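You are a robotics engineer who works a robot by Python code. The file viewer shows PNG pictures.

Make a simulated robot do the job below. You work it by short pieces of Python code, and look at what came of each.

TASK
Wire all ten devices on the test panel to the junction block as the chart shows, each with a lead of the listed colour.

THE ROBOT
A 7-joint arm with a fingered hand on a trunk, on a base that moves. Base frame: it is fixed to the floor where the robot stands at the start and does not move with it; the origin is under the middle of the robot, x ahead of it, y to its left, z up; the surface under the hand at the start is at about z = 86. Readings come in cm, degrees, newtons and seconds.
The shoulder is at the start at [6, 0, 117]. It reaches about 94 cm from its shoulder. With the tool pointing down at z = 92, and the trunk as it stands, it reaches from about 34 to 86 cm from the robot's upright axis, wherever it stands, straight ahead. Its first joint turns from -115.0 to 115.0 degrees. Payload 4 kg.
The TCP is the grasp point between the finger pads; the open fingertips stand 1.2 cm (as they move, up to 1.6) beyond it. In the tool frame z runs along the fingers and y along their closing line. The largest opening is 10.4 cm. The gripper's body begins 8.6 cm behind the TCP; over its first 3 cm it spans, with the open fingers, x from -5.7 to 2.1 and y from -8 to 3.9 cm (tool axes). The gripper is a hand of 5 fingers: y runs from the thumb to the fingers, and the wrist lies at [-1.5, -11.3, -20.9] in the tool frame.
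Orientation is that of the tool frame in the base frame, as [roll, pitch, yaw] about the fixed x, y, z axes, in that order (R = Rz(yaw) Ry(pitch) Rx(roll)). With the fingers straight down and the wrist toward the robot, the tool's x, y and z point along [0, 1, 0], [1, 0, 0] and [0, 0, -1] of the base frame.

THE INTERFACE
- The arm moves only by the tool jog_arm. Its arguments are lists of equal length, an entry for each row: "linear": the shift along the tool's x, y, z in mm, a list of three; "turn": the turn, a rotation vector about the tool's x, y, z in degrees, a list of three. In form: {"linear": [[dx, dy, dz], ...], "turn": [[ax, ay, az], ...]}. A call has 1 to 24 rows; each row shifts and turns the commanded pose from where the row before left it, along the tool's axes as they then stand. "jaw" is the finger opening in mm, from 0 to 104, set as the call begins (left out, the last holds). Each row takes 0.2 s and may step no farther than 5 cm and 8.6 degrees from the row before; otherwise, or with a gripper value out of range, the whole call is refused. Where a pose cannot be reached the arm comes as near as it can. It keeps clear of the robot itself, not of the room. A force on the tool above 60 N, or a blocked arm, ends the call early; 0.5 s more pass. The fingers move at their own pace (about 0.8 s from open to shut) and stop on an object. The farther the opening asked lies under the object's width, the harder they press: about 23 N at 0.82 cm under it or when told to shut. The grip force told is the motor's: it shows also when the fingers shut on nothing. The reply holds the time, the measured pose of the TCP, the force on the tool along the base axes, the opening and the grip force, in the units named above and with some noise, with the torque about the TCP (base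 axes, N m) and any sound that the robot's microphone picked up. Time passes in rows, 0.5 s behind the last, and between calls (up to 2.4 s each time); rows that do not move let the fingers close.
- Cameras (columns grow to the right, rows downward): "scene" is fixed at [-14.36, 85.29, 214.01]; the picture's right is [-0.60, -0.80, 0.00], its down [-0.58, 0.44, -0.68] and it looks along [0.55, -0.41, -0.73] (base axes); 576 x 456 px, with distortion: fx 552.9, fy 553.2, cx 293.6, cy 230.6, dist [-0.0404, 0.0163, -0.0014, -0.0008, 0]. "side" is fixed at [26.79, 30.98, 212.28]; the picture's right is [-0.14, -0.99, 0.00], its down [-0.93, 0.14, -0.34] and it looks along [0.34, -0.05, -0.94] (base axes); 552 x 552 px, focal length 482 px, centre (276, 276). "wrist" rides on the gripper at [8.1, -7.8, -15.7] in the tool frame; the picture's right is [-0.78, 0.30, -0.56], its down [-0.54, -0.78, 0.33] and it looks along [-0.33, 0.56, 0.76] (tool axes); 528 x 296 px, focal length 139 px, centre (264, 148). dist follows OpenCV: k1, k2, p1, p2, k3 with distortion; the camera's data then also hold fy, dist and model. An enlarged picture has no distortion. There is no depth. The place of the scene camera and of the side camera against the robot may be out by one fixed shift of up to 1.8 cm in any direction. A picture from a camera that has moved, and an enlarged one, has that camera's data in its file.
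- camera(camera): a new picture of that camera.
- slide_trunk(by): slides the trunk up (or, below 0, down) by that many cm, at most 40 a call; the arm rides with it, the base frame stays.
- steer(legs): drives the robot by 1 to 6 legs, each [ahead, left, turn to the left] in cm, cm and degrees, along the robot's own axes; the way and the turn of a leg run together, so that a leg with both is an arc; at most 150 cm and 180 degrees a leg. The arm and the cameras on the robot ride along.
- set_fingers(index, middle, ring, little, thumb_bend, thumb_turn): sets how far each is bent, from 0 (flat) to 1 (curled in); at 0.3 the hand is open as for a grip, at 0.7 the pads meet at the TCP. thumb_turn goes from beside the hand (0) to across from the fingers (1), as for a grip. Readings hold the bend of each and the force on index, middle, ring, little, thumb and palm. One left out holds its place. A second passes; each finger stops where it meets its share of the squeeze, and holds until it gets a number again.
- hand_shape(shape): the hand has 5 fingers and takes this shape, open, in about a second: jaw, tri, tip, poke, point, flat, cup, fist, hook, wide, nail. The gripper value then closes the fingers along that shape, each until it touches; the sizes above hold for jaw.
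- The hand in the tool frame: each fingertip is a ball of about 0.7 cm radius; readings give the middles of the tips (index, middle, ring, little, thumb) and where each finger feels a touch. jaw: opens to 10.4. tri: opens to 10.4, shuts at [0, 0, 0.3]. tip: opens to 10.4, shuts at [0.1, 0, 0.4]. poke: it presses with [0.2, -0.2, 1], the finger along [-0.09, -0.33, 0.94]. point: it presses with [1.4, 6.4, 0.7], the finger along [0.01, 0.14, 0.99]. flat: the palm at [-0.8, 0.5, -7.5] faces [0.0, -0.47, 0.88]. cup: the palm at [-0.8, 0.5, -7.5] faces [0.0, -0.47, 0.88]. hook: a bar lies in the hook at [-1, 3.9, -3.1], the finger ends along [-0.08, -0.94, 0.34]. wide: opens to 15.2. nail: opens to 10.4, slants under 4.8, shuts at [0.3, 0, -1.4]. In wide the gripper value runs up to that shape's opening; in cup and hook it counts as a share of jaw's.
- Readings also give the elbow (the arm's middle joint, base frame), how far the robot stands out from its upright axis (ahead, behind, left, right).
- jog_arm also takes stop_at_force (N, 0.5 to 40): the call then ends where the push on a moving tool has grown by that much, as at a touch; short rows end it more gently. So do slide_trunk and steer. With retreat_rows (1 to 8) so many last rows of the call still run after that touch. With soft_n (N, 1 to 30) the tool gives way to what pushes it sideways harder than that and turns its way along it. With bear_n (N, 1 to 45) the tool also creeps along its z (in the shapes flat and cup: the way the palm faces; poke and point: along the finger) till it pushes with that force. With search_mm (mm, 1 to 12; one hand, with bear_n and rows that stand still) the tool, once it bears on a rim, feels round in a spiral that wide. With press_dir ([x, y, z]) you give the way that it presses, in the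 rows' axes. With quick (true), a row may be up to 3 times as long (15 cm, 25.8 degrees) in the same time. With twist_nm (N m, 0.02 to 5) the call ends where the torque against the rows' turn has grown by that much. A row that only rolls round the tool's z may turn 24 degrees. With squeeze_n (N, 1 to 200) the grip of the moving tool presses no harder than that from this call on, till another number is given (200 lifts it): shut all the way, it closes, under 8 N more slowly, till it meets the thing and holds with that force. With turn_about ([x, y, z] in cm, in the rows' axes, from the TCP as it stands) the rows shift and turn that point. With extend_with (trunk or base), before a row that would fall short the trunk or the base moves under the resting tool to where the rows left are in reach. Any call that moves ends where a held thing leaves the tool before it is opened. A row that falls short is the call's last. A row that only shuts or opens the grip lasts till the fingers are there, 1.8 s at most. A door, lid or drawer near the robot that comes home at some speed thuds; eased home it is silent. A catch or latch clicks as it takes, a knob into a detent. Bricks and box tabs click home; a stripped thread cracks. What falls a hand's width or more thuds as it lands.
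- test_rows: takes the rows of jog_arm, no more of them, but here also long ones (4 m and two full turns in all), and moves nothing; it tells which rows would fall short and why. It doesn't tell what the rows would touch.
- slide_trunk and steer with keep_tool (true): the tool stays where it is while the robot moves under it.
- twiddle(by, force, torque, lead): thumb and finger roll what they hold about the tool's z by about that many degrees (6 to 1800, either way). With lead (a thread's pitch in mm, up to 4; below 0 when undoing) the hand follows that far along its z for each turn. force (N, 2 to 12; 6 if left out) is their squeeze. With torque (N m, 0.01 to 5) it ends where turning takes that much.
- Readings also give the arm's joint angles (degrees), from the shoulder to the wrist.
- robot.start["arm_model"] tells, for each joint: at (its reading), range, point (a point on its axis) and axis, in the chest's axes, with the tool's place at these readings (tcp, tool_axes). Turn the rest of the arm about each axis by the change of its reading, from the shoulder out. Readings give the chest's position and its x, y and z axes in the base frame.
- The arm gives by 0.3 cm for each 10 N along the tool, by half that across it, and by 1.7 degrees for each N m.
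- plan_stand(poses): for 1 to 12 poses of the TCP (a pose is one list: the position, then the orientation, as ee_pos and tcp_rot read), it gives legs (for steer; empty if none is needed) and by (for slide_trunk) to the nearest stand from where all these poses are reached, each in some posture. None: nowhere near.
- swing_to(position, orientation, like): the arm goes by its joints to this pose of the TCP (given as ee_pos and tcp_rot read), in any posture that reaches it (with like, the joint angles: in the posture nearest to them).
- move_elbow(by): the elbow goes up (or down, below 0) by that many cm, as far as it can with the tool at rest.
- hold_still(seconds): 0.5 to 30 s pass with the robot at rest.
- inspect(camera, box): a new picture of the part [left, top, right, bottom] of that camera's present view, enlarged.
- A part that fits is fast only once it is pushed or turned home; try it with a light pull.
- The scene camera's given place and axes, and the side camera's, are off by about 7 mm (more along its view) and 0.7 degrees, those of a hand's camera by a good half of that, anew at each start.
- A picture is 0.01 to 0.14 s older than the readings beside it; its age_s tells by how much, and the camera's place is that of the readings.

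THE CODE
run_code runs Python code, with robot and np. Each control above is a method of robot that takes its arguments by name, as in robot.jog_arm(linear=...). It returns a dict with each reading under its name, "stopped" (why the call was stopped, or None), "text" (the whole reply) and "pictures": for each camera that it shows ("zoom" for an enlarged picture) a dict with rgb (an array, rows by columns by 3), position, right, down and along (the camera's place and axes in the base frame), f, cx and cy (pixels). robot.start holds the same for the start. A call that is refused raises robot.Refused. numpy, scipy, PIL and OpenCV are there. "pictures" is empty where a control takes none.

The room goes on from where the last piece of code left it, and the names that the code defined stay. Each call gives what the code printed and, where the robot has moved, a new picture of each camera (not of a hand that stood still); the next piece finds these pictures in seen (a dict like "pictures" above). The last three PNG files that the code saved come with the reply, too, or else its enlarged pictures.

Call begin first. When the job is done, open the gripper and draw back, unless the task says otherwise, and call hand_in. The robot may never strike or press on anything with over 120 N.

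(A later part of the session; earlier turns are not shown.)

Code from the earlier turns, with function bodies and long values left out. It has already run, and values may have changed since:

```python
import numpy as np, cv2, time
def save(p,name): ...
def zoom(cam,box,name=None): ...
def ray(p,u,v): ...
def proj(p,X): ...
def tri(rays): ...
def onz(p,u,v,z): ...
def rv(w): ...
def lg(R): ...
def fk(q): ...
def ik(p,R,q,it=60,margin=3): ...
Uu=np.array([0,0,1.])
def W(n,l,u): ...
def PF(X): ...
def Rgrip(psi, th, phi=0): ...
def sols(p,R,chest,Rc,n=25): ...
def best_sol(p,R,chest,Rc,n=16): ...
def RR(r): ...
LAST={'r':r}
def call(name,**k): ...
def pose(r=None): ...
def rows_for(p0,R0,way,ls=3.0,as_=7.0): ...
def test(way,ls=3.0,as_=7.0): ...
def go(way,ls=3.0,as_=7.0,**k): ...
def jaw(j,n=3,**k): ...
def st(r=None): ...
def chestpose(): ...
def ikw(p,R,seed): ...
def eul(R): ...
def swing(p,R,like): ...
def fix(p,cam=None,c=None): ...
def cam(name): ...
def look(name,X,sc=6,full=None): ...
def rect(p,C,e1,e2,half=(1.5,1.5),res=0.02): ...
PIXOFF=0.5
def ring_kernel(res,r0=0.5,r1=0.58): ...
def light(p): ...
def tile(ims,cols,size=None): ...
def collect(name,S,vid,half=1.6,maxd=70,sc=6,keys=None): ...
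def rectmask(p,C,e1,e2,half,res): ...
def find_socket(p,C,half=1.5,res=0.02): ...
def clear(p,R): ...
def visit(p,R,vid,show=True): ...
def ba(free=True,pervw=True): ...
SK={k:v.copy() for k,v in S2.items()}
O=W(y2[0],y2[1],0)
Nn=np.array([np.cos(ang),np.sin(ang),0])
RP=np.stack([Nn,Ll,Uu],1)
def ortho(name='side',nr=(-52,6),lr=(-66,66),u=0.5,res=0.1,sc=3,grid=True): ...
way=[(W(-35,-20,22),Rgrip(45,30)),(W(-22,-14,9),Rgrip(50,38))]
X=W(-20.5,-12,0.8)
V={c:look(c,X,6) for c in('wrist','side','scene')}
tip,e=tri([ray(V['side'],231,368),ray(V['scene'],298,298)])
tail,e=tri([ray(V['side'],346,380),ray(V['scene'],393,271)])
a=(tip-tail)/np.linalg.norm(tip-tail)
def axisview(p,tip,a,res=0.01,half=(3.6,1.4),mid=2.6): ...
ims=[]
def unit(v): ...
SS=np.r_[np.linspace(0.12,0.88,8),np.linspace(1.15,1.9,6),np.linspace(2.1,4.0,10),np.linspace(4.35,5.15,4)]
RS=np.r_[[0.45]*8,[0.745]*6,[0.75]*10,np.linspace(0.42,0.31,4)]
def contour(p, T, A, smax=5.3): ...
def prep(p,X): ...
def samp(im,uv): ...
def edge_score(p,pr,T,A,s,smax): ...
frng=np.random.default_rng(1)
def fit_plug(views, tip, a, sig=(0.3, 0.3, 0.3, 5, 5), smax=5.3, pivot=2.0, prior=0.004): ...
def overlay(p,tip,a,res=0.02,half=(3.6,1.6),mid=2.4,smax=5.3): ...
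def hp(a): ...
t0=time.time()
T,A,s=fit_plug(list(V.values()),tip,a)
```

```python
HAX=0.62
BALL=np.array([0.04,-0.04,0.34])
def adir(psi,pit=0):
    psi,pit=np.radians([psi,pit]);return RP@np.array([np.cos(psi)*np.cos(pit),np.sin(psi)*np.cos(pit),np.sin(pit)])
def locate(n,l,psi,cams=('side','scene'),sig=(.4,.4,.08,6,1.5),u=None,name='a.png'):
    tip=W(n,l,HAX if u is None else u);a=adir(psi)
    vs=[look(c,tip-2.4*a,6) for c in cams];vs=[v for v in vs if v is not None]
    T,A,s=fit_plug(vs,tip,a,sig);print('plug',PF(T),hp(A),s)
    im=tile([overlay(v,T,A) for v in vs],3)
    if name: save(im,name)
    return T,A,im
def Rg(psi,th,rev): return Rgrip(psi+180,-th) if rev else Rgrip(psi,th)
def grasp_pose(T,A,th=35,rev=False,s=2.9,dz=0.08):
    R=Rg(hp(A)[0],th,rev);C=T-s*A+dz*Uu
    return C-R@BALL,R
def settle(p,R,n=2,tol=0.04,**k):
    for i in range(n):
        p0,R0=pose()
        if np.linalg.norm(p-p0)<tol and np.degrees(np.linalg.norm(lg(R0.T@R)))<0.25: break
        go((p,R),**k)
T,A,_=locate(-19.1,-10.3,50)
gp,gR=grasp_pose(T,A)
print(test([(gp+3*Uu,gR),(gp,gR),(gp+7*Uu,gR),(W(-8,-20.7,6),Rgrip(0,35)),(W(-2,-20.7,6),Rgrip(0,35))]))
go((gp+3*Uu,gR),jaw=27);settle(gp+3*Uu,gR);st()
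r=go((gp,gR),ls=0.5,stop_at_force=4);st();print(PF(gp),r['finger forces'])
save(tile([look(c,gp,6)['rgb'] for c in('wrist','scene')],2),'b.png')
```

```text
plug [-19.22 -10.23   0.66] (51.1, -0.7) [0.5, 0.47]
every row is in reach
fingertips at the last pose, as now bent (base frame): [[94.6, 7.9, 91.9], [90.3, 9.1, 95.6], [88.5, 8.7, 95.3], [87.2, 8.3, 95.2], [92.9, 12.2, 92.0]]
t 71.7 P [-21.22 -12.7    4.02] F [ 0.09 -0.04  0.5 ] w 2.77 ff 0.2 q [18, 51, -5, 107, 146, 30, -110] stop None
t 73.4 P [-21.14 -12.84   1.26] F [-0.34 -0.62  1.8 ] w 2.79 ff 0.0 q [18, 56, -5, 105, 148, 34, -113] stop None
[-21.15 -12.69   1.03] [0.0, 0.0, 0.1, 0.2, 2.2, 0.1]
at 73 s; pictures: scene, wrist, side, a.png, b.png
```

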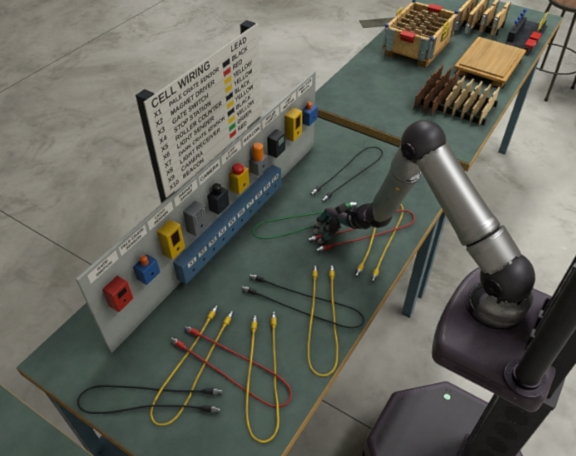

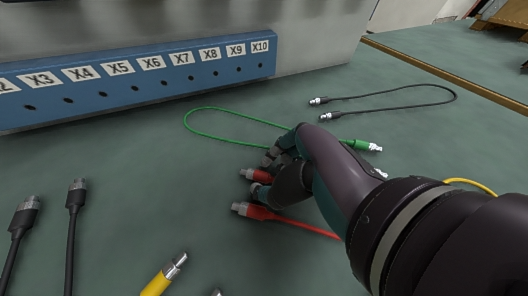

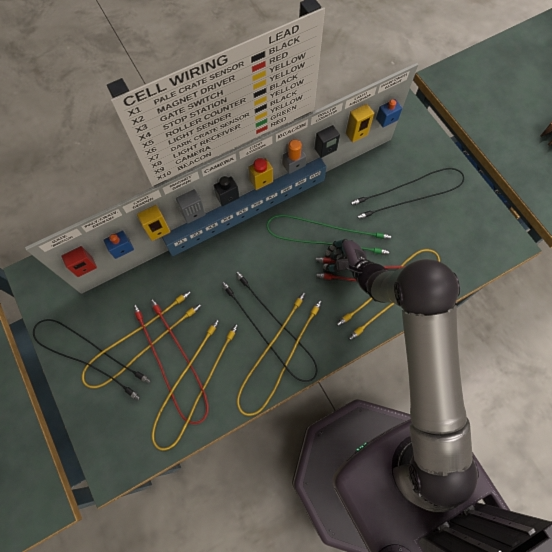

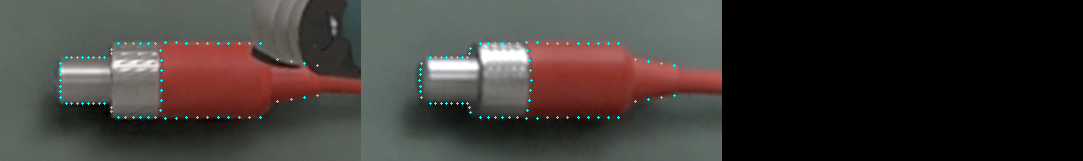

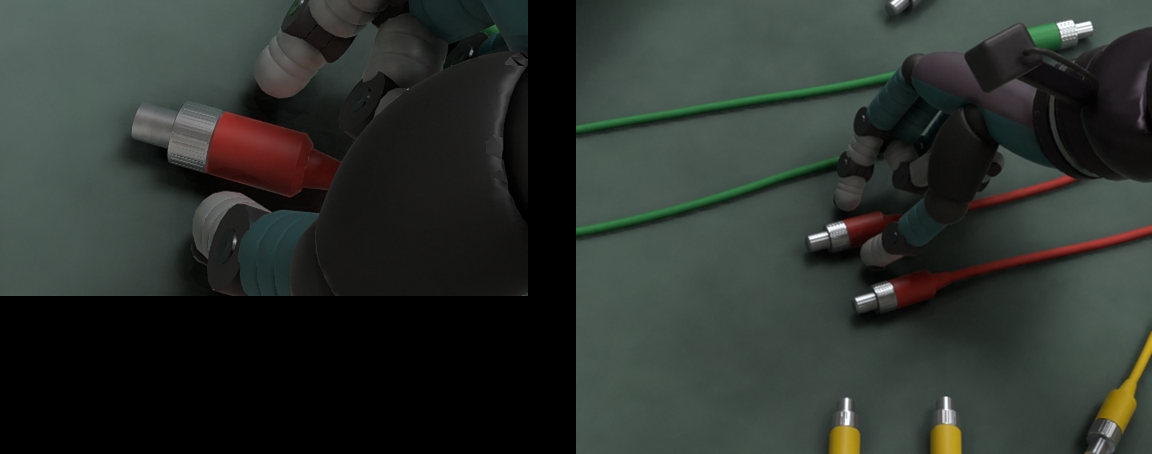

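```python
print(LAST['r']['text'])
def Rg(psi,th,rev,roll=0): return Rgrip(psi+180,-th,roll) if rev else Rgrip(psi,th,roll)
def grasp_pose(T,A,th=35,rev=False,s=2.9,dz=0.2,roll=5):
    R=Rg(hp(A)[0],th,rev,roll);C=T-s*A+dz*Uu
    return C-R@BALL,R
gp,gR=grasp_pose(T,A)
print('index dir z',gR[2,1])
r=go((gp,gR));st();print(PF(gp),r['finger forces'])
r=jaw(0,5);print(r['text'])
ims=[look('wrist',gp,6)['rgb']]
r=go((gp+5*Uu,gR),ls=0.8);print(r['text'])
ims.append(look('wrist',pose()[0],6)['rgb'])
save(tile(ims,2),'b.png')
```

```text
t: 73.4
ee_pos: [73.02, 10.48, 87.26]
tcp_rot: [-179.8, -35.2, 71.8]
wrist_force: [-0.1, -0.7, 1.8]
ft_torque: [0.03, 0.06, 0.0]
gripper_width: 2.79
finger_force: 0.0
shape: tip
bend: [0.59, 0.93, 0.95, 0.96, 0.6, 1.0]
finger forces: [0.0, 0.0, 0.1, 0.2, 2.2, 0.1]
fingertips: [[0.0, 2.02, 0.42], [-0.9, -0.42, -4.68], [-2.51, -0.77, -5.64], [-3.68, -0.84, -6.2], [-0.08, -2.18, 0.27]]
touch: [-, -, -, -, [-0.45, -2.29, 1.19]]
joint angles: [17.5, 56.1, -4.8, 105.0, 148.1, 33.7, -112.6]
elbow: [46.68, 3.66, 136.6]
joints allow a turn about the tool's z of: [340.0, -140.0]
trunk travel left (down, up): [-75.0, 24.0]
robot x, y, heading: [11.88, -0.36, 20.3]
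stands out: [64.1, 27.6, 27.6, 27.6]
chest position: [12.11, 0.02, 117.04]
chest axes: [[0.9368, 0.3498, -0.0015], [-0.3498, 0.9368, 0.0], [0.0014, 0.0006, 1.0]]
index dir z -0.08715574274765817
t 74.3 P [-21.01 -12.83   1.3 ] F [ 0.29 -2.04  7.9 ] w 2.7 ff 0.1 q [21, 55, -1, 103, 140, 28, -107] stop None
[-21.14 -12.7    1.15] [8.2, 0.1, 0.1, 0.0, 0.1, 0.0]
t: 76.3
ee_pos: [73.13, 10.72, 87.29]
tcp_rot: [-174.4, -35.2, 69.0]
wrist_force: [0.8, 1.0, 5.0]
mean force: [1.4, -0.81, 6.47]
ft_torque: [0.0, -0.07, -0.05]
gripper_width: 0.7
finger_force: 22.6
shape: tip
bend: [0.67, 1.0, 1.0, 1.0, 0.66, 1.0]
finger forces: [23.7, 0.1, 0.1, 0.0, 22.7, 0.0]
fingertips: [[0.15, 1.05, 0.38], [-0.82, -0.37, -5.71], [-2.46, -0.6, -6.33], [-3.68, -0.69, -6.91], [0.1, -1.25, 0.24]]
touch: [[0.09, 0.68, 0.43], -, -, -, [-0.01, -0.74, 0.28]]
joint angles: [21.2, 55.4, -0.9, 102.8, 140.0, 27.4, -106.3]
elbow: [46.36, 1.45, 136.74]
joints allow a turn about the tool's z of: [340.0, -160.0]
trunk travel left (down, up): [-75.0, 24.0]
robot x, y, heading: [11.88, -0.35, 20.3]
stands out: [63.6, 27.6, 27.6, 27.6]
chest position: [12.1, 0.02, 117.03]
chest axes: [[0.9368, 0.3498, -0.0014], [-0.3498, 0.9368, 0.0], [0.0013, 0.0005, 1.0]]
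t: 78.4
ee_pos: [72.81, 10.61, 91.89]
tcp_rot: [-174.0, -34.3, 68.8]
wrist_force: [0.3, 0.2, -0.3]
ft_torque: [-0.01, -0.04, 0.04]
gripper_width: 0.77
finger_force: 10.3
shape: tip
bend: [0.66, 1.0, 1.0, 1.0, 0.66, 1.0]
finger forces: [10.4, 0.1, 0.0, 0.0, 10.2, 0.0]
fingertips: [[0.08, 1.05, 0.37], [-0.81, -0.22, -5.99], [-2.51, -0.41, -6.58], [-3.71, -0.56, -7.11], [0.1, -1.24, 0.31]]
touch: [[0.16, 0.77, 0.49], -, -, -, [-0.02, -0.85, 0.42]]
joint angles: [24.1, 47.8, 2.9, 105.5, 134.4, 21.2, -102.2]
elbow: [43.43, 0.49, 140.33]
joints allow a turn about the tool's z of: [330.0, -160.0]
trunk travel left (down, up): [-75.0, 24.0]
robot x, y, heading: [11.88, -0.35, 20.3]
stands out: [63.4, 27.6, 27.6, 27.6]
chest position: [12.16, 0.13, 116.95]
chest axes: [[0.9368, 0.3498, -0.0017], [-0.3498, 0.9368, 0.0], [0.0016, 0.0006, 1.0]]
at 78 s; pictures: scene, wrist, side, b.png
```

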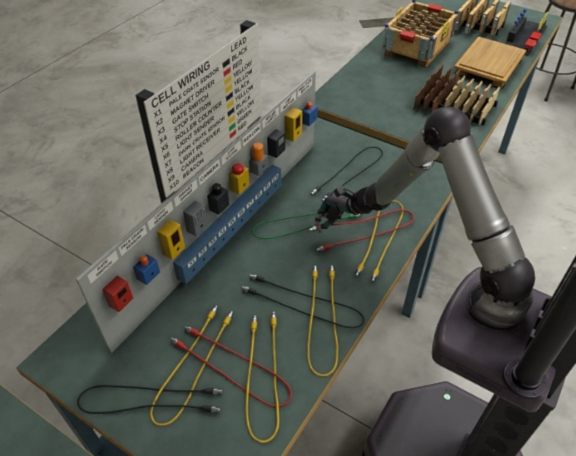

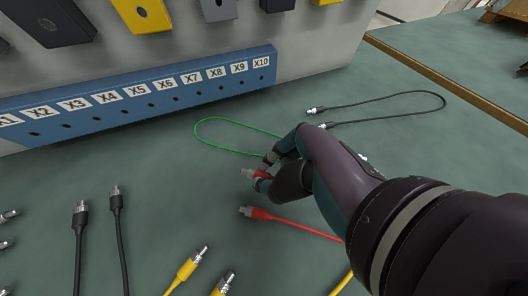

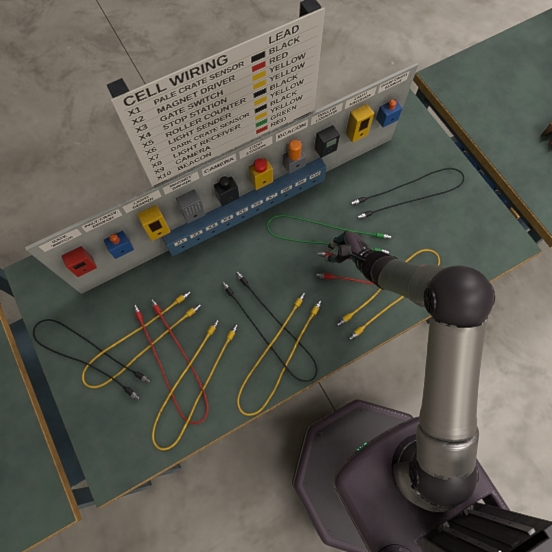

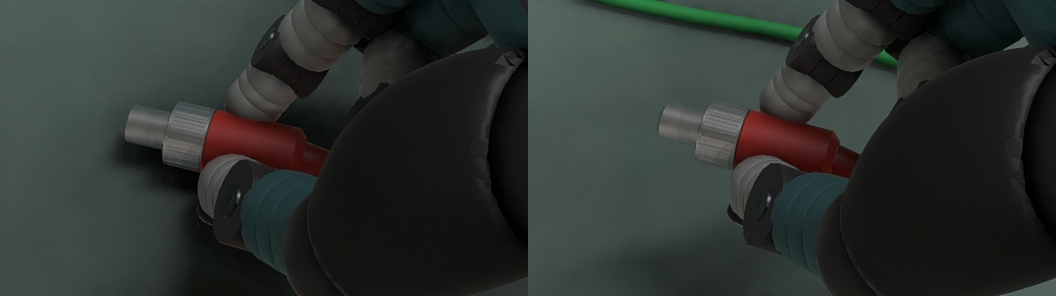

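```python
def inhand(T0t,A0t,cams=('wrist','side','scene'),sig=(.3,.15,.3,6,8),name='a.png',smax=4.1,pr=True):
    p,R=pose();tip=p+R@T0t;a=R@A0t
    vs=[look(c,tip-1.8*a,6) for c in cams];vs=[v for v in vs if v is not None]
    T,A,s=fit_plug(vs,tip,a,sig,smax=smax,pivot=2.9)
    Tt,At=R.T@(T-p),R.T@A
    if pr: print('held',PF(T),hp(A),s,'tool',Tt,At,'axis@pinch',Tt-2.9*At)
    im=tile([overlay(v,T,A,smax=smax) for v in vs],3)
    if name: save(im,name)
    return Tt,At,im
Tt0,At0=gR.T@(T-gp),gR.T@A
print(Tt0,At0)
Tt,At,_=inhand(Tt0,At0)
Tt,At,_=inhand(Tt,At,cams=('wrist',),name=None)
Tt,At,_=inhand(Tt,At,cams=('side','scene'),name=None)
Tt,At,_=inhand(Tt,At,name=None)
```

```text
[ 2.28 -0.02  2.2 ] [0.81 0.   0.58]
held [-19.41 -10.16   5.28] (51.4, -1.8) [0.32, 0.33, 0.43] tool [ 2.22 -0.04  2.27] [ 0.81 -0.    0.59] axis@pinch [-0.12 -0.04  0.55]
held [-19.4  -10.17   5.26] (50.8, -2.9) [0.33] tool [ 2.21 -0.02  2.28] [0.8  0.01 0.61] axis@pinch [-0.1  -0.05  0.52]
held [-19.44 -10.2    5.25] (50.7, -4.0) [0.34, 0.42] tool [ 2.16 -0.04  2.26] [0.78 0.01 0.62] axis@pinch [-0.11 -0.08  0.47]
held [-19.41 -10.16   5.26] (51.3, -2.4) [0.32, 0.33, 0.43] tool [ 2.21 -0.03  2.28] [0.8 0.  0.6] axis@pinch [-0.11 -0.04  0.54]
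at 79 s; pictures: a.png
```

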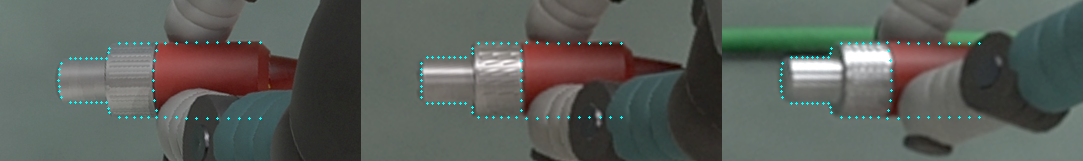

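```python
def align(a,b):
    v=np.cross(a,b);s=np.linalg.norm(v)
    return np.eye(3) if s<1e-9 else rv(v/s*np.arctan2(s,a@b))
def tool_for(tip,Tt,At,Rn,a=None):
    a=Nn if a is None else a
    R=align(Rn@At,a)@Rn;return tip-R@Tt,R
def see_socket(k,cams=('wrist',)):
    out=[];ims=[]
    for c in cams:
        p=look(c,SK[k],6)
        if p is None: continue
        X,s,im=find_socket(p,SK[k],1.2);ims.append(im);out.append((c,(X-SK[k])@RP,round(float(s),2)))
    print('socket',k,out);return out,ims
Rn=Rg(0,35,False,5)
k='X10'
p1,R1=tool_for(SK[k]-8*Nn+1*Uu,Tt,At,Rn);p2,R2=tool_for(SK[k]-1.5*Nn,Tt,At,Rn)
print(clear(p2,R2),test([(p1,R1),(p2,R2)]))
go((p1,R1),ls=2,as_=6);go((p2,R2),ls=1.2);settle(p2,R2);st()
Tt,At,im=inhand(Tt,At,name=None)
o,ims=see_socket(k,('wrist','side','scene'))
save(np.vstack([im,np.pad(np.hstack(ims),((0,0),(0,im.shape[1]-sum(i.shape[1] for i in ims)),(0,0)))]),'a.png')
```

```text
(5.5, 4.6) every row is in reach
fingertips at the last pose, as now bent (base frame): [[92.0, 8.1, 91.7], [87.4, 7.2, 96.4], [85.7, 6.9, 95.9], [84.5, 6.5, 95.6], [91.1, 10.3, 92.0]]
t 84.4 P [ -4.59 -20.82   6.1 ] F [0.05 0.41 0.9 ] w 0.88 ff 10.4 q [-3, 67, -24, 66, 144, -18, -45] stop None
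held [ -1.5  -20.73   5.42] (0.9, 0.5) [0.42, 0.25, 0.36] tool [ 2.06 -0.03  2.4 ] [ 0.81 -0.02  0.59] axis@pinch [-0.27  0.01  0.68]
socket X10 [('wrist', array([-0.  , -0.06,  0.08]), 0.95), ('side', array([ 0. , -0.5, -0.5]), -1.0), ('scene', array([0.  , 0.02, 0.01]), 0.8)]
at 84 s; pictures: scene, wrist, side, a.png
```

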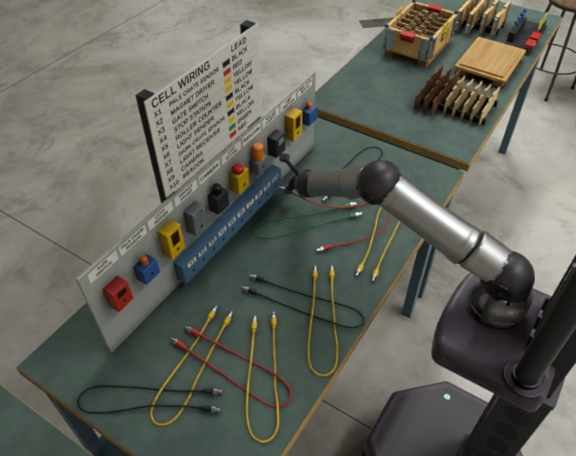

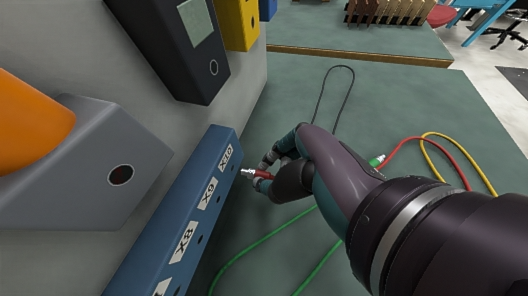

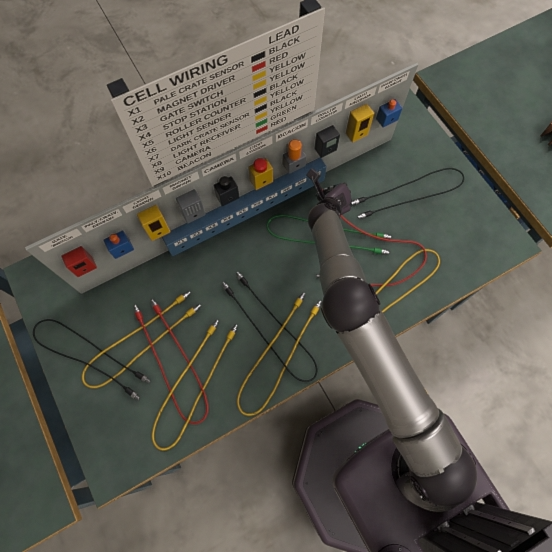

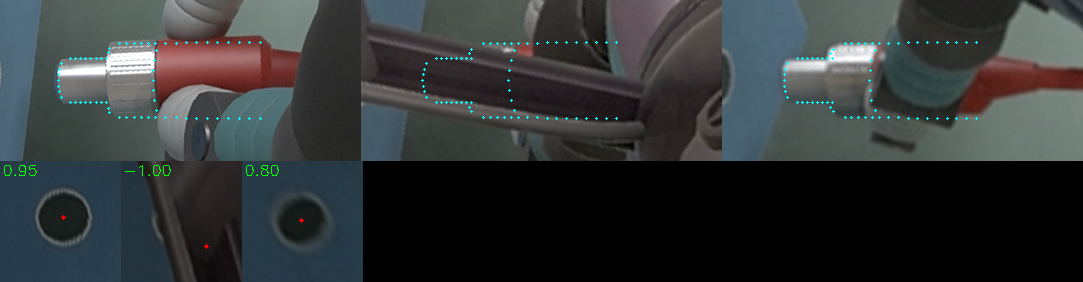

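```python
r=call('hold_still',seconds=0.5);print(r['t'],r['gripper_width'],r['finger_force'],r['fingertips'],r.get('touch'))
inhand(Tt,At,cams=('wrist',),name=None)
Tt,At,im=inhand(Tt,At,cams=('wrist','scene'))
save(look('wrist',pose()[0]+1.5*Nn,6),'b.png')
```

```text
84.9 0.88 10.3 [[0.19, 1.11, 0.35], [-0.74, -0.29, -5.91], [-2.51, -0.41, -6.58], [-3.71, -0.56, -7.11], [0.03, -1.14, 0.33]] [[0.16, 0.71, 0.47], None, None, None, [0.05, -0.68, 0.43]]
held [ -1.52 -20.69   5.57] (1.0, 2.7) [0.42] tool [ 2.14 -0.08  2.28] [ 0.83 -0.02  0.56] axis@pinch [-0.26 -0.02  0.65]
held [ -1.48 -20.67   5.42] (3.9, 1.7) [0.44, 0.4] tool [ 2.09 -0.08  2.42] [ 0.81 -0.07  0.58] axis@pinch [-0.27  0.12  0.74]
at 85 s; pictures: scene, wrist, side, a.png, b.png
```

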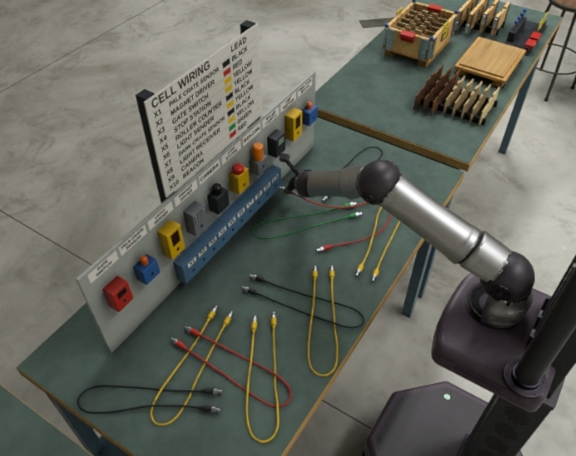

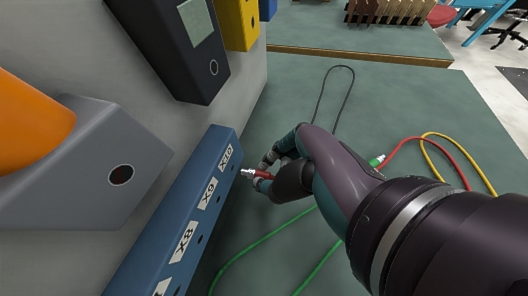

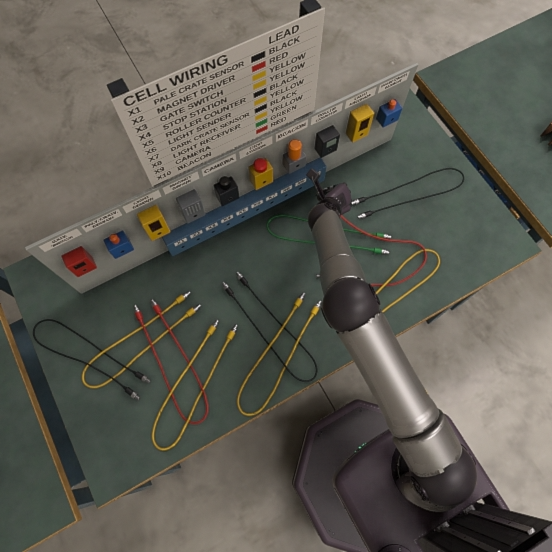

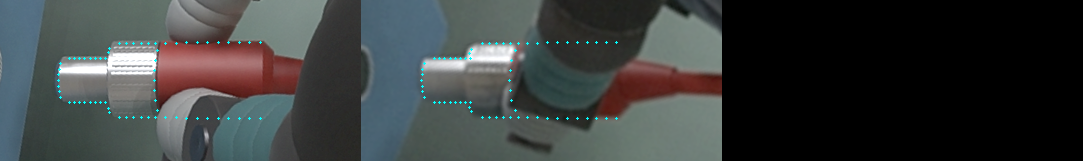

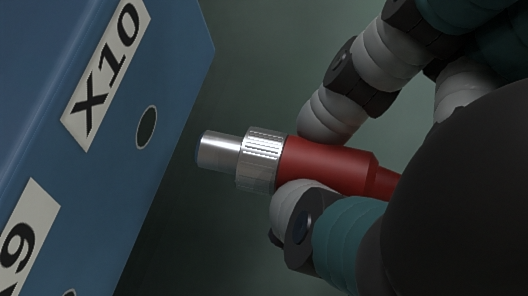

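```python
Tt=np.array([2.11,-0.07,2.34]);At=unit(np.array([0.815,-0.02,0.575]))
def tipnow(): 
    p,R=pose();return p+R@Tt
def shift(d,n=1,**k):
    p,R=pose();return call('jog_arm',linear=[(R.T@(RP@np.array(d,float))*10/n).tolist()]*n,turn=[[0,0,0]]*n,**k)
tgt=SK['X10']+np.array([0,-0.03,0.04])@RP.T
p2,R2=tool_for(tgt-0.4*Nn,Tt,At,Rn);go((p2,R2));settle(p2,R2);st();print('tip',(tipnow()-SK['X10'])@RP)
ims=[look('wrist',SK['X10']-1.5*Nn,6)['rgb']]
for i in range(3):
    r=shift([0.45,0,0],3,stop_at_force=5);st();print('tip',(tipnow()-SK['X10'])@RP,r['finger forces'])
    ims.append(look('wrist',SK['X10']-1.5*Nn,6)['rgb'])
    if r['stopped'] or -np.array(r['wrist_force'])@Nn>4:break
print(r['text'])
save(tile(ims,2),'b.png')
```

```text
t 87.2 P [ -3.64 -20.72   6.4 ] F [-0.32  0.55 -1.1 ] w 0.88 ff 10.2 q [0, 68, -18, 61, 142, -25, -47] stop None
tip [-0.56  0.04  0.12]
t 88.2 P [ -3.28 -20.79   6.39] F [-1.5  -0.28 -1.  ] w 0.88 ff 9.6 q [0, 68, -18, 60, 142, -26, -48] stop None
tip [-0.21 -0.03  0.1 ] [9.1, 0.0, 0.0, 0.1, 9.2, 0.0]
t 89.6 P [ -3.06 -20.7    6.38] F [-0.39 -0.17  0.3 ] w 0.61 ff 22.8 q [0, 68, -17, 59, 142, -26, -48] stop stopped in row 3: the force on the tool changed by as much as was asked; the commanded pose now lies on the row's line, as far along as the tool got
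tip [0.02 0.05 0.09] [0.1, 0.1, 0.0, 0.1, 0.0, 0.0]
t: 89.6
ee_pos: [92.72, 9.61, 92.38]
tcp_rot: [-173.8, -34.6, 16.3]
wrist_force: [-0.3, -0.3, 0.3]
ft_torque: [0.02, 0.0, 0.02]
gripper_width: 0.61
finger_force: 22.8
shape: tip
bend: [0.71, 1.0, 1.0, 1.0, 0.68, 1.0]
finger forces: [0.1, 0.1, 0.0, 0.1, 0.0, 0.0]
fingertips: [[0.17, 0.42, 0.17], [-0.74, -0.29, -5.91], [-2.51, -0.41, -6.58], [-3.71, -0.56, -7.11], [-0.01, -0.46, 0.03]]
joint angles: [0.4, 68.3, -17.3, 59.3, 141.7, -26.0, -47.5]
elbow: [48.17, 13.38, 129.75]
joints allow a turn about the tool's z of: [60.0, -50.0]
trunk travel left (down, up): [-74.9, 24.1]
robot x, y, heading: [11.89, -0.35, 20.3]
stands out: [80.4, 27.6, 27.6, 27.6]
chest position: [12.1, 0.11, 116.92]
chest axes: [[0.9367, 0.35, -0.0023], [-0.35, 0.9367, -0.0004], [0.002, 0.0011, 1.0]]
stopped in row 3: the force on the tool changed by as much as was asked; the commanded pose now lies on the row's line, as far along as the tool got
at 90 s; pictures: scene, wrist, side, b.png
```

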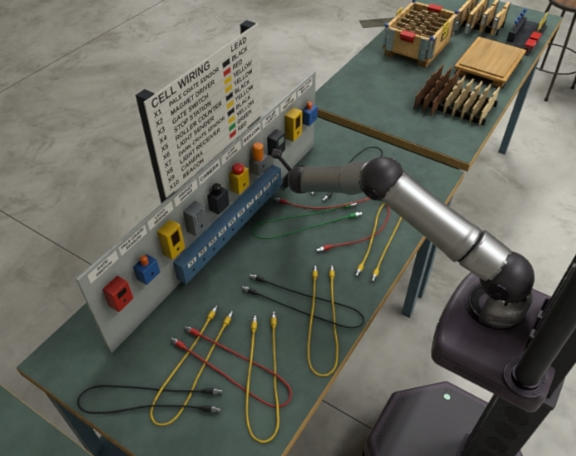

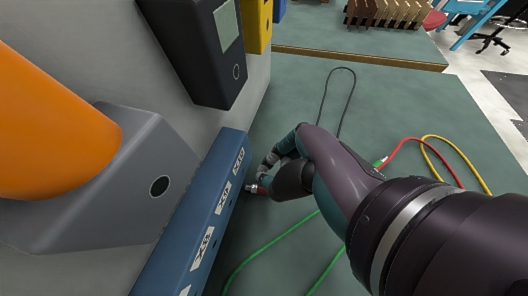

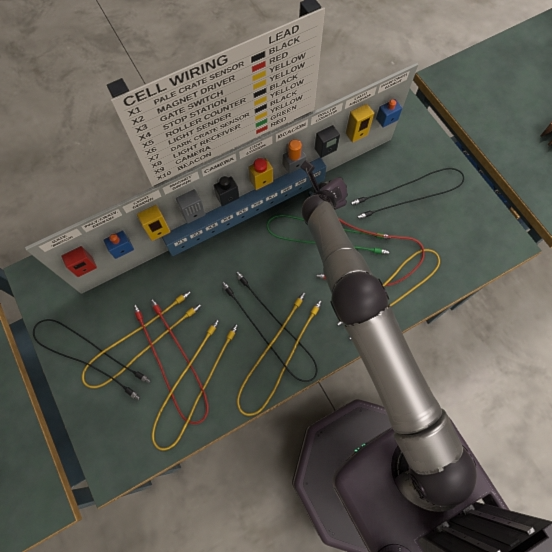

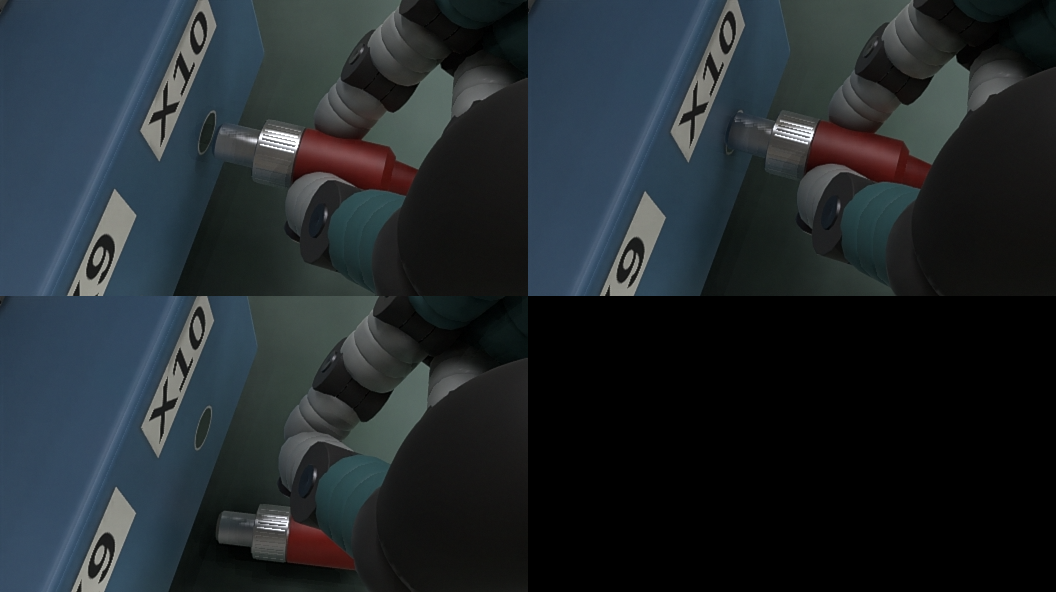

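```python
p,R=pose()
way=[(p-8*Nn+4*Uu,R),(W(-25,-10,25),Rgrip(20,45)),(W(-28,5,50),Rgrip(20,80))]
print(test(way));go(way,jaw=30);st()
ims=[]
def handview(c='side',half=(5,5),res=0.02,ctr=(0,0,-2)):
    p,R=pose();C=p+R@np.array(ctr,float);v=look(c,C,6)
    d=unit(C-v['position']);e1=unit(R[:,1]-(R[:,1]@d)*d);e2=np.cross(d,e1)
    im=rect(v,C,e1,e2,half,res);im=np.clip(255*(im/255.)**0.6*1.1,0,255).astype(np.uint8)
    for t in LAST['r']['fingertips']:
        X=p+R@np.array(t);o=v['position'];Q=o+(X-o)*(((C-o)@d)/((X-o)@d))-C
        cv2.circle(im,(int((Q@e1+half[0])/res),int((Q@e2+half[1])/res)),3,(255,0,0),-1)
    return im,R.T@d
for sh,j in(('tip',15),('nail',15),('jaw',15)):
    call('hand_shape',shape=sh);r=jaw(j);im,d=handview(half=(5.2,4),res=0.025);ims.append(im);print(sh,d,r['fingertips'])
save(tile(ims,3),'a.png')
```

```text
every row is in reach
fingertips at the last pose, as now bent (base frame): [[60.4, 24.5, 136.0], [55.3, 20.9, 136.1], [54.5, 20.4, 134.5], [53.9, 20.0, 133.4], [59.7, 24.9, 135.9]]
t 95.8 P [-28.1    5.09  49.74] F [ 0.06 -0.13  0.2 ] w 2.85 ff 0.0 q [-22, -10, 0, 123, 75, -40, 20] stop None
tip [-0.86  0.33  0.39] [[0.09, 1.39, 0.3], [-0.88, -0.37, -4.67], [-2.52, -0.73, -5.55], [-3.61, -0.73, -6.21], [-0.04, -1.55, 0.27]]
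nail [-0.86  0.33  0.39] [[0.32, 1.52, -1.43], [-0.88, -0.37, -4.67], [-2.52, -0.73, -5.55], [-3.61, -0.73, -6.21], [0.32, -1.48, -1.52]]
jaw [-0.86  0.33  0.39] [[0.54, 1.53, 0.31], [-1.14, 1.51, 0.39], [-2.67, 1.54, 0.01], [-4.33, 1.73, -1.24], [-0.01, -1.47, 0.36]]
at 106 s; pictures: scene, wrist, side, a.png
```

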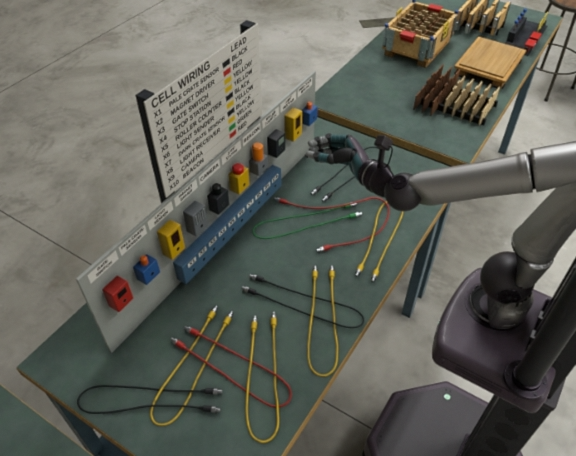

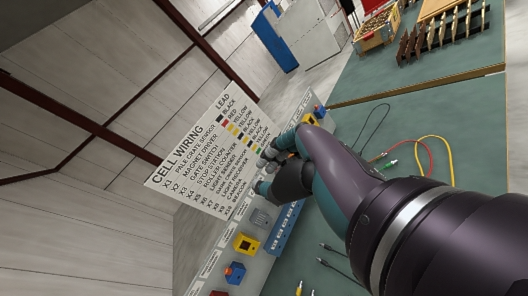

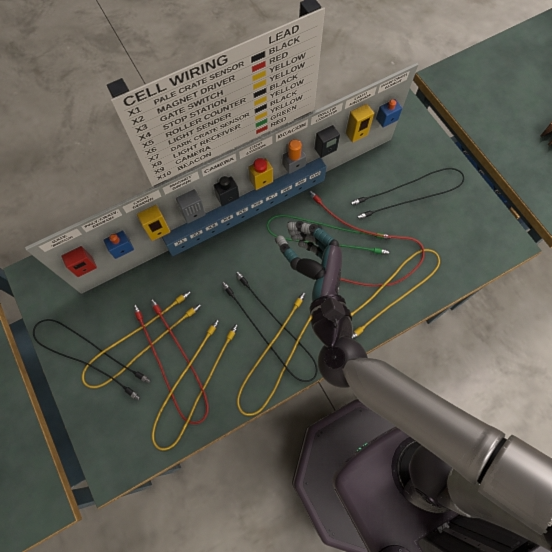

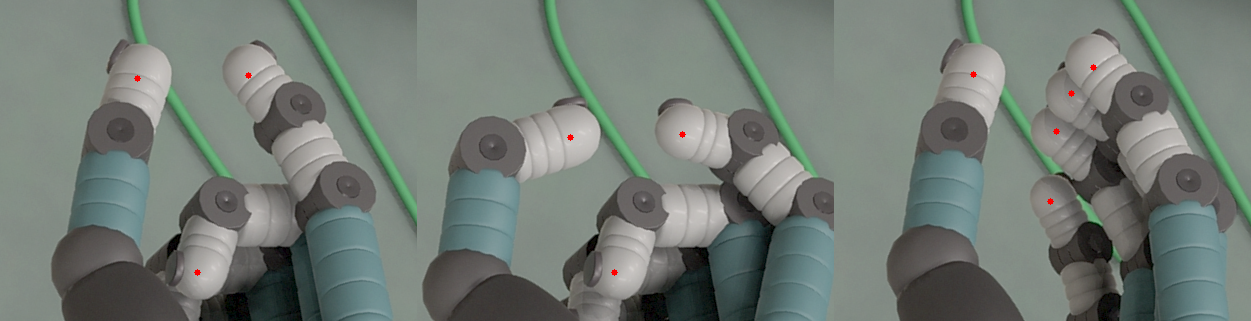

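```python
call('hand_shape',shape='tip');jaw(27)
way=[(W(-28,-5,28),Rgrip(40,45)),(W(-26,-12,12),Rgrip(54,35))]
print(test(way));go(way);st()
T,A,_=locate(-23.35,-7.92,54,cams=('wrist','side','scene'),name=None)
gp,gR=grasp_pose(T,A,dz=0.25,roll=1.5)
go((gp+2*Uu,gR));settle(gp+2*Uu,gR)
r=go((gp,gR),ls=0.5);st();print(PF(gp),r['finger forces'],r.get('touch'))
def fing(r=None):
    r=r or LAST['r'];f=r['fingertips'];t=r.get('touch') or [None]*5
    print('  t',r['t'],'ff',r['finger_force'],r['finger forces'],'tips',f[0],f[4],'touch',t[0],t[4],r['stopped'] or '')
r=jaw(0,8,squeeze_n=7);fing();st()
Tt0,At0=gR.T@(T-gp),gR.T@A
Tt,At,im=inhand(Tt0,At0,name=None)
r=go((gp+1.5*Uu,gR),ls=0.5);fing()
Tt,At,im=inhand(Tt,At,name=None)
for i in range(2):
    call('hold_still',seconds=5);fing();Tt,At,im=inhand(Tt,At)
```

```text
every row is in reach
fingertips at the last pose, as now bent (base frame): [[70.2, 9.2, 97.8], [67.0, 6.2, 101.5], [66.2, 4.6, 101.2], [65.8, 3.4, 101.1], [66.1, 10.2, 97.9]]
t 112.5 P [-25.85 -12.08  12.13] F [-0.1  -0.82  0.5 ] w 2.71 ff 0.0 q [5, 37, -23, 117, -54, -36, 91] stop None
plug [-23.57  -7.78   0.7 ] (54.2, -0.5) [0.4, 0.49, 0.48]
t 116.4 P [-25.24 -10.49   1.44] F [ 0.12 -0.26  0.6 ] w 2.71 ff 0.1 q [3, 56, -21, 113, -36, -45, 80] stop None
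[-25.37 -10.35   1.22] [0.0, 0.0, 0.0, 0.0, 0.1, 0.0] None
  t 119.0 ff 7.1 [6.6, 0.1, 0.1, 0.0, 5.9, 0.0] tips [0.07, 0.95, 0.33] [-0.08, -1.53, 0.35] touch [0.06, 0.5, 0.46] [-0.12, -0.94, 0.41] 
t 119.0 P [-25.23 -10.5    1.44] F [ 0.07 -0.22  0.39] w 0.85 ff 7.1 q [3, 56, -21, 113, -36, -45, 80] stop None
held [-23.47  -7.88   0.54] (52.6, -3.4) [0.41, 0.41, 0.42] tool [ 2.06 -0.1   2.55] [0.78 0.02 0.62] axis@pinch [-0.21 -0.16  0.75]
  t 120.3 ff 7.4 [6.6, 0.1, 0.0, 0.0, 6.2, 0.1] tips [0.27, 1.02, 0.37] [0.25, -1.38, 0.29] touch [0.12, 0.66, 0.54] [-0.06, -0.84, 0.43] 
held [-23.54  -7.58   1.76] (51.7, -1.1) [0.37, 0.41, 0.38] tool [ 2.23 -0.04  2.42] [0.81 0.04 0.59] axis@pinch [-0.11 -0.15  0.71]
  t 125.3 ff 7.3 [0.0, 0.0, 0.1, 0.0, 0.0, 0.0] tips [0.27, 0.36, 0.42] [-0.02, -0.74, 0.25] touch None None 
held [-23.45  -7.71   0.64] (46.1, -3.0) [0.4, 0.48, 0.46] tool [1.56 0.1  3.33] [0.78 0.14 0.61] axis@pinch [-0.71 -0.29  1.57]
  t 130.3 ff 7.1 [0.1, 0.1, 0.0, 0.0, 0.0, 0.0] tips [0.27, 0.36, 0.42] [-0.02, -0.74, 0.25] touch None None 
held [-23.44  -7.71   0.63] (45.9, -2.7) [0.41, 0.48, 0.47] tool [1.55 0.12 3.34] [0.78 0.14 0.6 ] axis@pinch [-0.72 -0.29  1.59]
at 130 s; pictures: scene, wrist, side, a.png
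```

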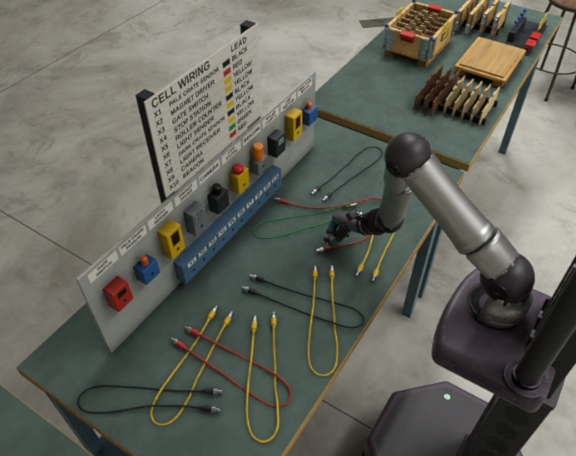

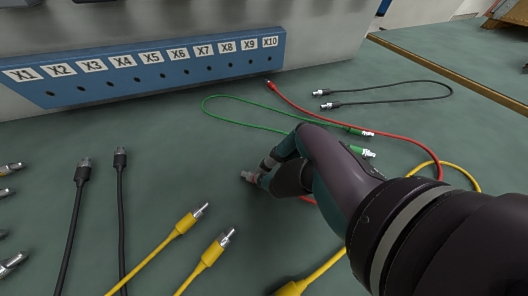

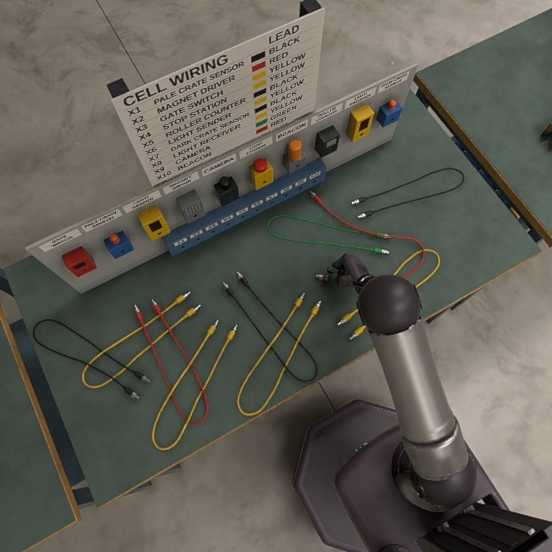

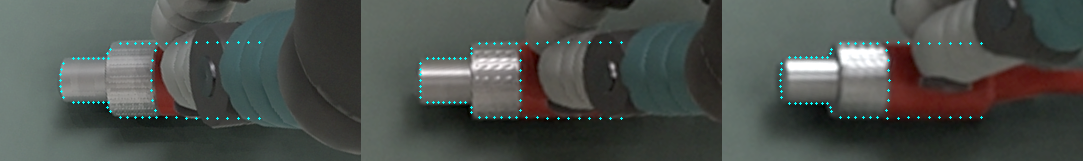

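```python
p,R=pose();go((p+4*Uu,R))
call('hand_shape',shape='nail');r=jaw(27,squeeze_n=200);print(r['fingertips'])
T,A,_=locate(-23.44,-7.71,46,cams=('wrist','side','scene'),name=None)
BALLN=np.array([0.25,0,-1.42])
def grasp_pose(T,A,th=25,rev=False,s=2.9,h=0.95,roll=0,ball=None):
    R=Rg(hp(A)[0],th,rev,roll);C=T-s*A;C[2]=O[2]+h
    return C-R@(BALLN if ball is None else ball),R
gp,gR=grasp_pose(T,A,th=22)
go((gp+2*Uu,gR));settle(gp+2*Uu,gR)
def descend(gp,gR,f=3):
    r=go((gp-0.6*Uu,gR),ls=0.25,stop_at_force=f);return r
r=descend(gp,gR);st();print(PF(gp),r['finger forces'],r.get('touch'))
save(tile([look(c,T-3*A,6)['rgb'] for c in('wrist','scene')],2),'b.png')
```

```text
STOPPED stopped in row 2: the held thing left the tool; the commanded pose is now the measured one
off target 3.97 0.2
[[0.26, 2.07, -1.38], [-0.87, -0.5, -4.68], [-2.54, -0.66, -5.54], [-3.59, -0.76, -6.19], [0.2, -2.1, -1.53]]
plug [-23.51  -7.61   0.62] (48.2, -0.1) [0.5, 0.51, 0.47]
STOPPED stopped in row 11: the force on the tool changed by as much as was asked; the commanded pose now lies on the row's line, as far along as the tool got
off target 0.54 0.3
t 139.0 P [-25.37  -9.32  -0.59] F [ 0.17 -0.39  1.8 ] w 2.79 ff 0.1 q [-12, 58, -27, 112, -19, -30, 74] stop stopped in row 11: the force on the tool changed by as much as was asked; the commanded pose now lies on the row's line, as far along as the tool got
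[-25.24  -9.54  -0.46] [0.0, 0.0, 0.0, 0.0, 1.9, 0.0] [None, None, None, None, [-0.22, -2.46, -0.66]]
at 139 s; pictures: scene, wrist, side, b.png
```

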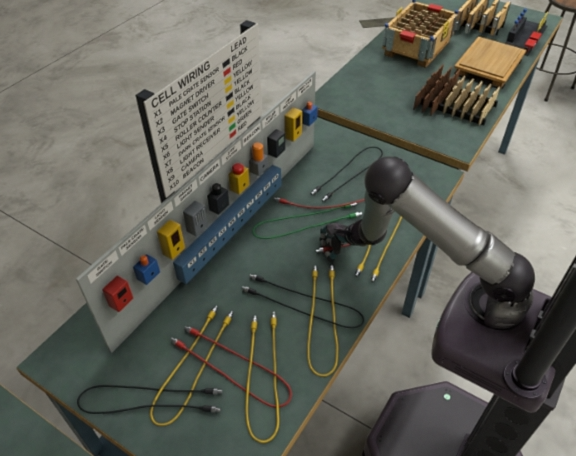

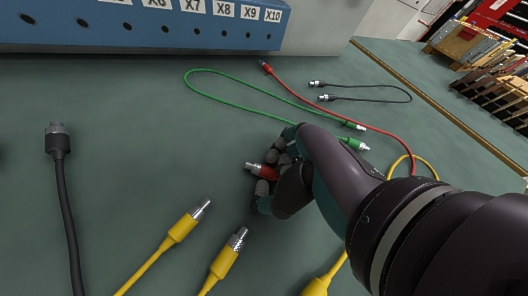

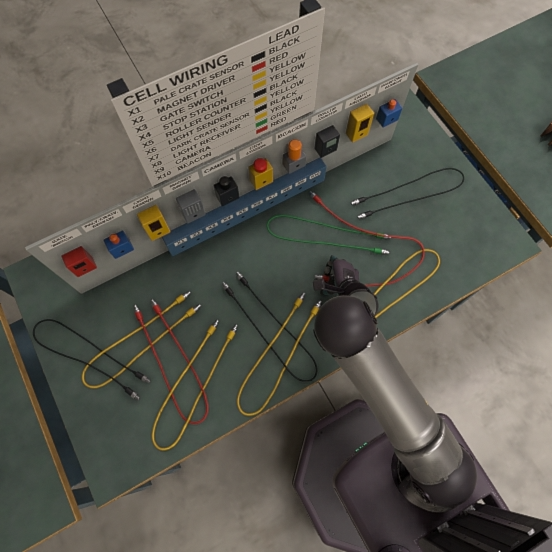

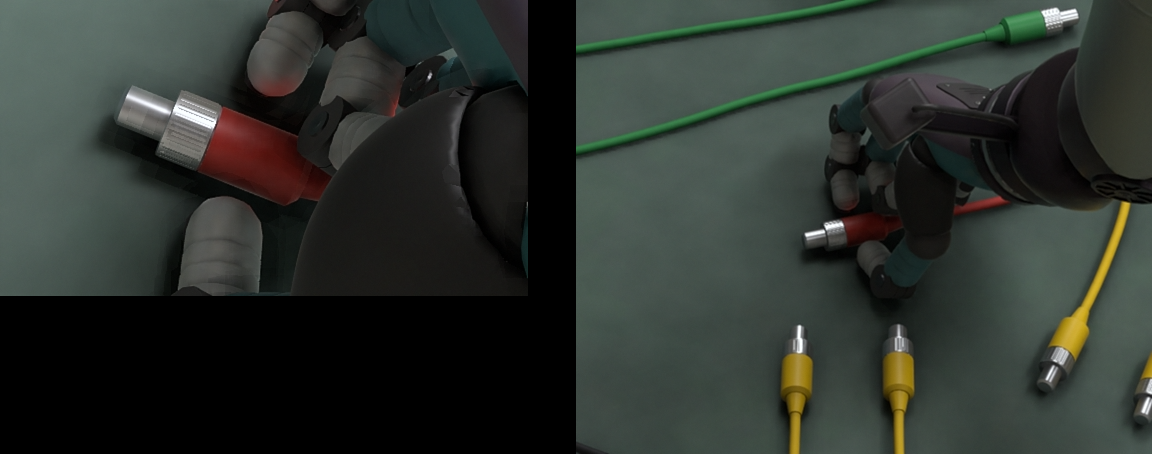

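```python
r=jaw(0,6);fing();st()
p,R=pose();Tt0,At0=R.T@(T-p),R.T@A;print(Tt0,At0,Tt0-2.9*At0)
Tt,At,im=inhand(Tt0,At0,name=None)
r=go((p+1.7*Uu,R),ls=0.5);fing()
Tt,At,im=inhand(Tt,At,name=None);ims=[im]
for i in range(3):
    call('hold_still',seconds=4);fing();Tt,At,im=inhand(Tt,At,name=None);ims.append(im)
save(tile(ims,1),'a.png')
```

```text
t 141.4 ff 10.6 [9.8, 0.0, 0.0, 0.1, 9.9, 0.0] tips [0.36, 1.14, -1.38] [0.37, -1.4, -1.54] touch [0.37, 0.57, -1.4] [0.22, -0.81, -1.45] 
t 141.4 P [-25.37  -9.34  -0.6 ] F [-0.13  0.22  0.93] w 0.89 ff 10.6 q [-12, 58, -27, 112, -19, -31, 74] stop None
[ 2.81  0.22 -0.17] [ 0.93 -0.    0.38] [ 0.12  0.23 -1.27]
held [-23.5   -7.35   0.66] (49.2, -0.8) [0.51, 0.39, 0.44] tool [ 3.01  0.05 -0.14] [ 0.92 -0.02  0.39] axis@pinch [ 0.34  0.11 -1.27]
  t 142.8 ff 10.4 [9.7, 0.0, 0.0, 0.1, 9.7, 0.0] tips [0.31, 1.07, -1.33] [0.37, -1.4, -1.54] touch [0.32, 0.62, -1.38] [0.3, -0.85, -1.48] 
held [-23.53  -7.55   2.2 ] (48.2, -1.8) [0.39, 0.33, 0.38] tool [ 2.82  0.02 -0.11] [ 0.91 -0.    0.41] axis@pinch [ 0.18  0.03 -1.29]
  t 146.8 ff 10.0 [10.0, 0.0, 0.0, 0.1, 10.0, 0.0] tips [0.41, 1.12, -1.42] [0.37, -1.4, -1.54] touch [0.38, 0.64, -1.43] [0.32, -0.72, -1.5] 
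held [-23.59  -7.49   2.2 ] (49.4, -2.5) [0.36, 0.33, 0.37] tool [ 2.83 -0.05 -0.1 ] [ 0.91 -0.02  0.42] axis@pinch [ 0.19  0.02 -1.31]
  t 150.8 ff 10.2 [9.4, 0.0, 0.1, 0.0, 9.4, 0.1] tips [0.41, 0.99, -1.45] [0.41, -1.4, -1.51] touch [0.39, 0.6, -1.35] [0.41, -0.92, -1.47] 
held [-23.46  -7.47   2.3 ] (46.6, -1.3) [0.37, 0.36, 0.38] tool [ 2.95  0.03 -0.15] [0.92 0.03 0.4 ] axis@pinch [ 0.29 -0.04 -1.31]
  t 154.8 ff 9.9 [9.2, 0.0, 0.1, 0.1, 9.1, 0.0] tips [0.36, 1.07, -1.38] [0.34, -1.39, -1.54] touch [0.35, 0.63, -1.41] [0.31, -0.81, -1.47] 
held [-23.54  -7.47   2.26] (47.3, -4.3) [0.37, 0.34, 0.37] tool [ 2.88 -0.02 -0.14] [0.9  0.01 0.45] axis@pinch [ 0.28 -0.06 -1.44]
at 155 s; pictures: scene, wrist, side, a.png
```

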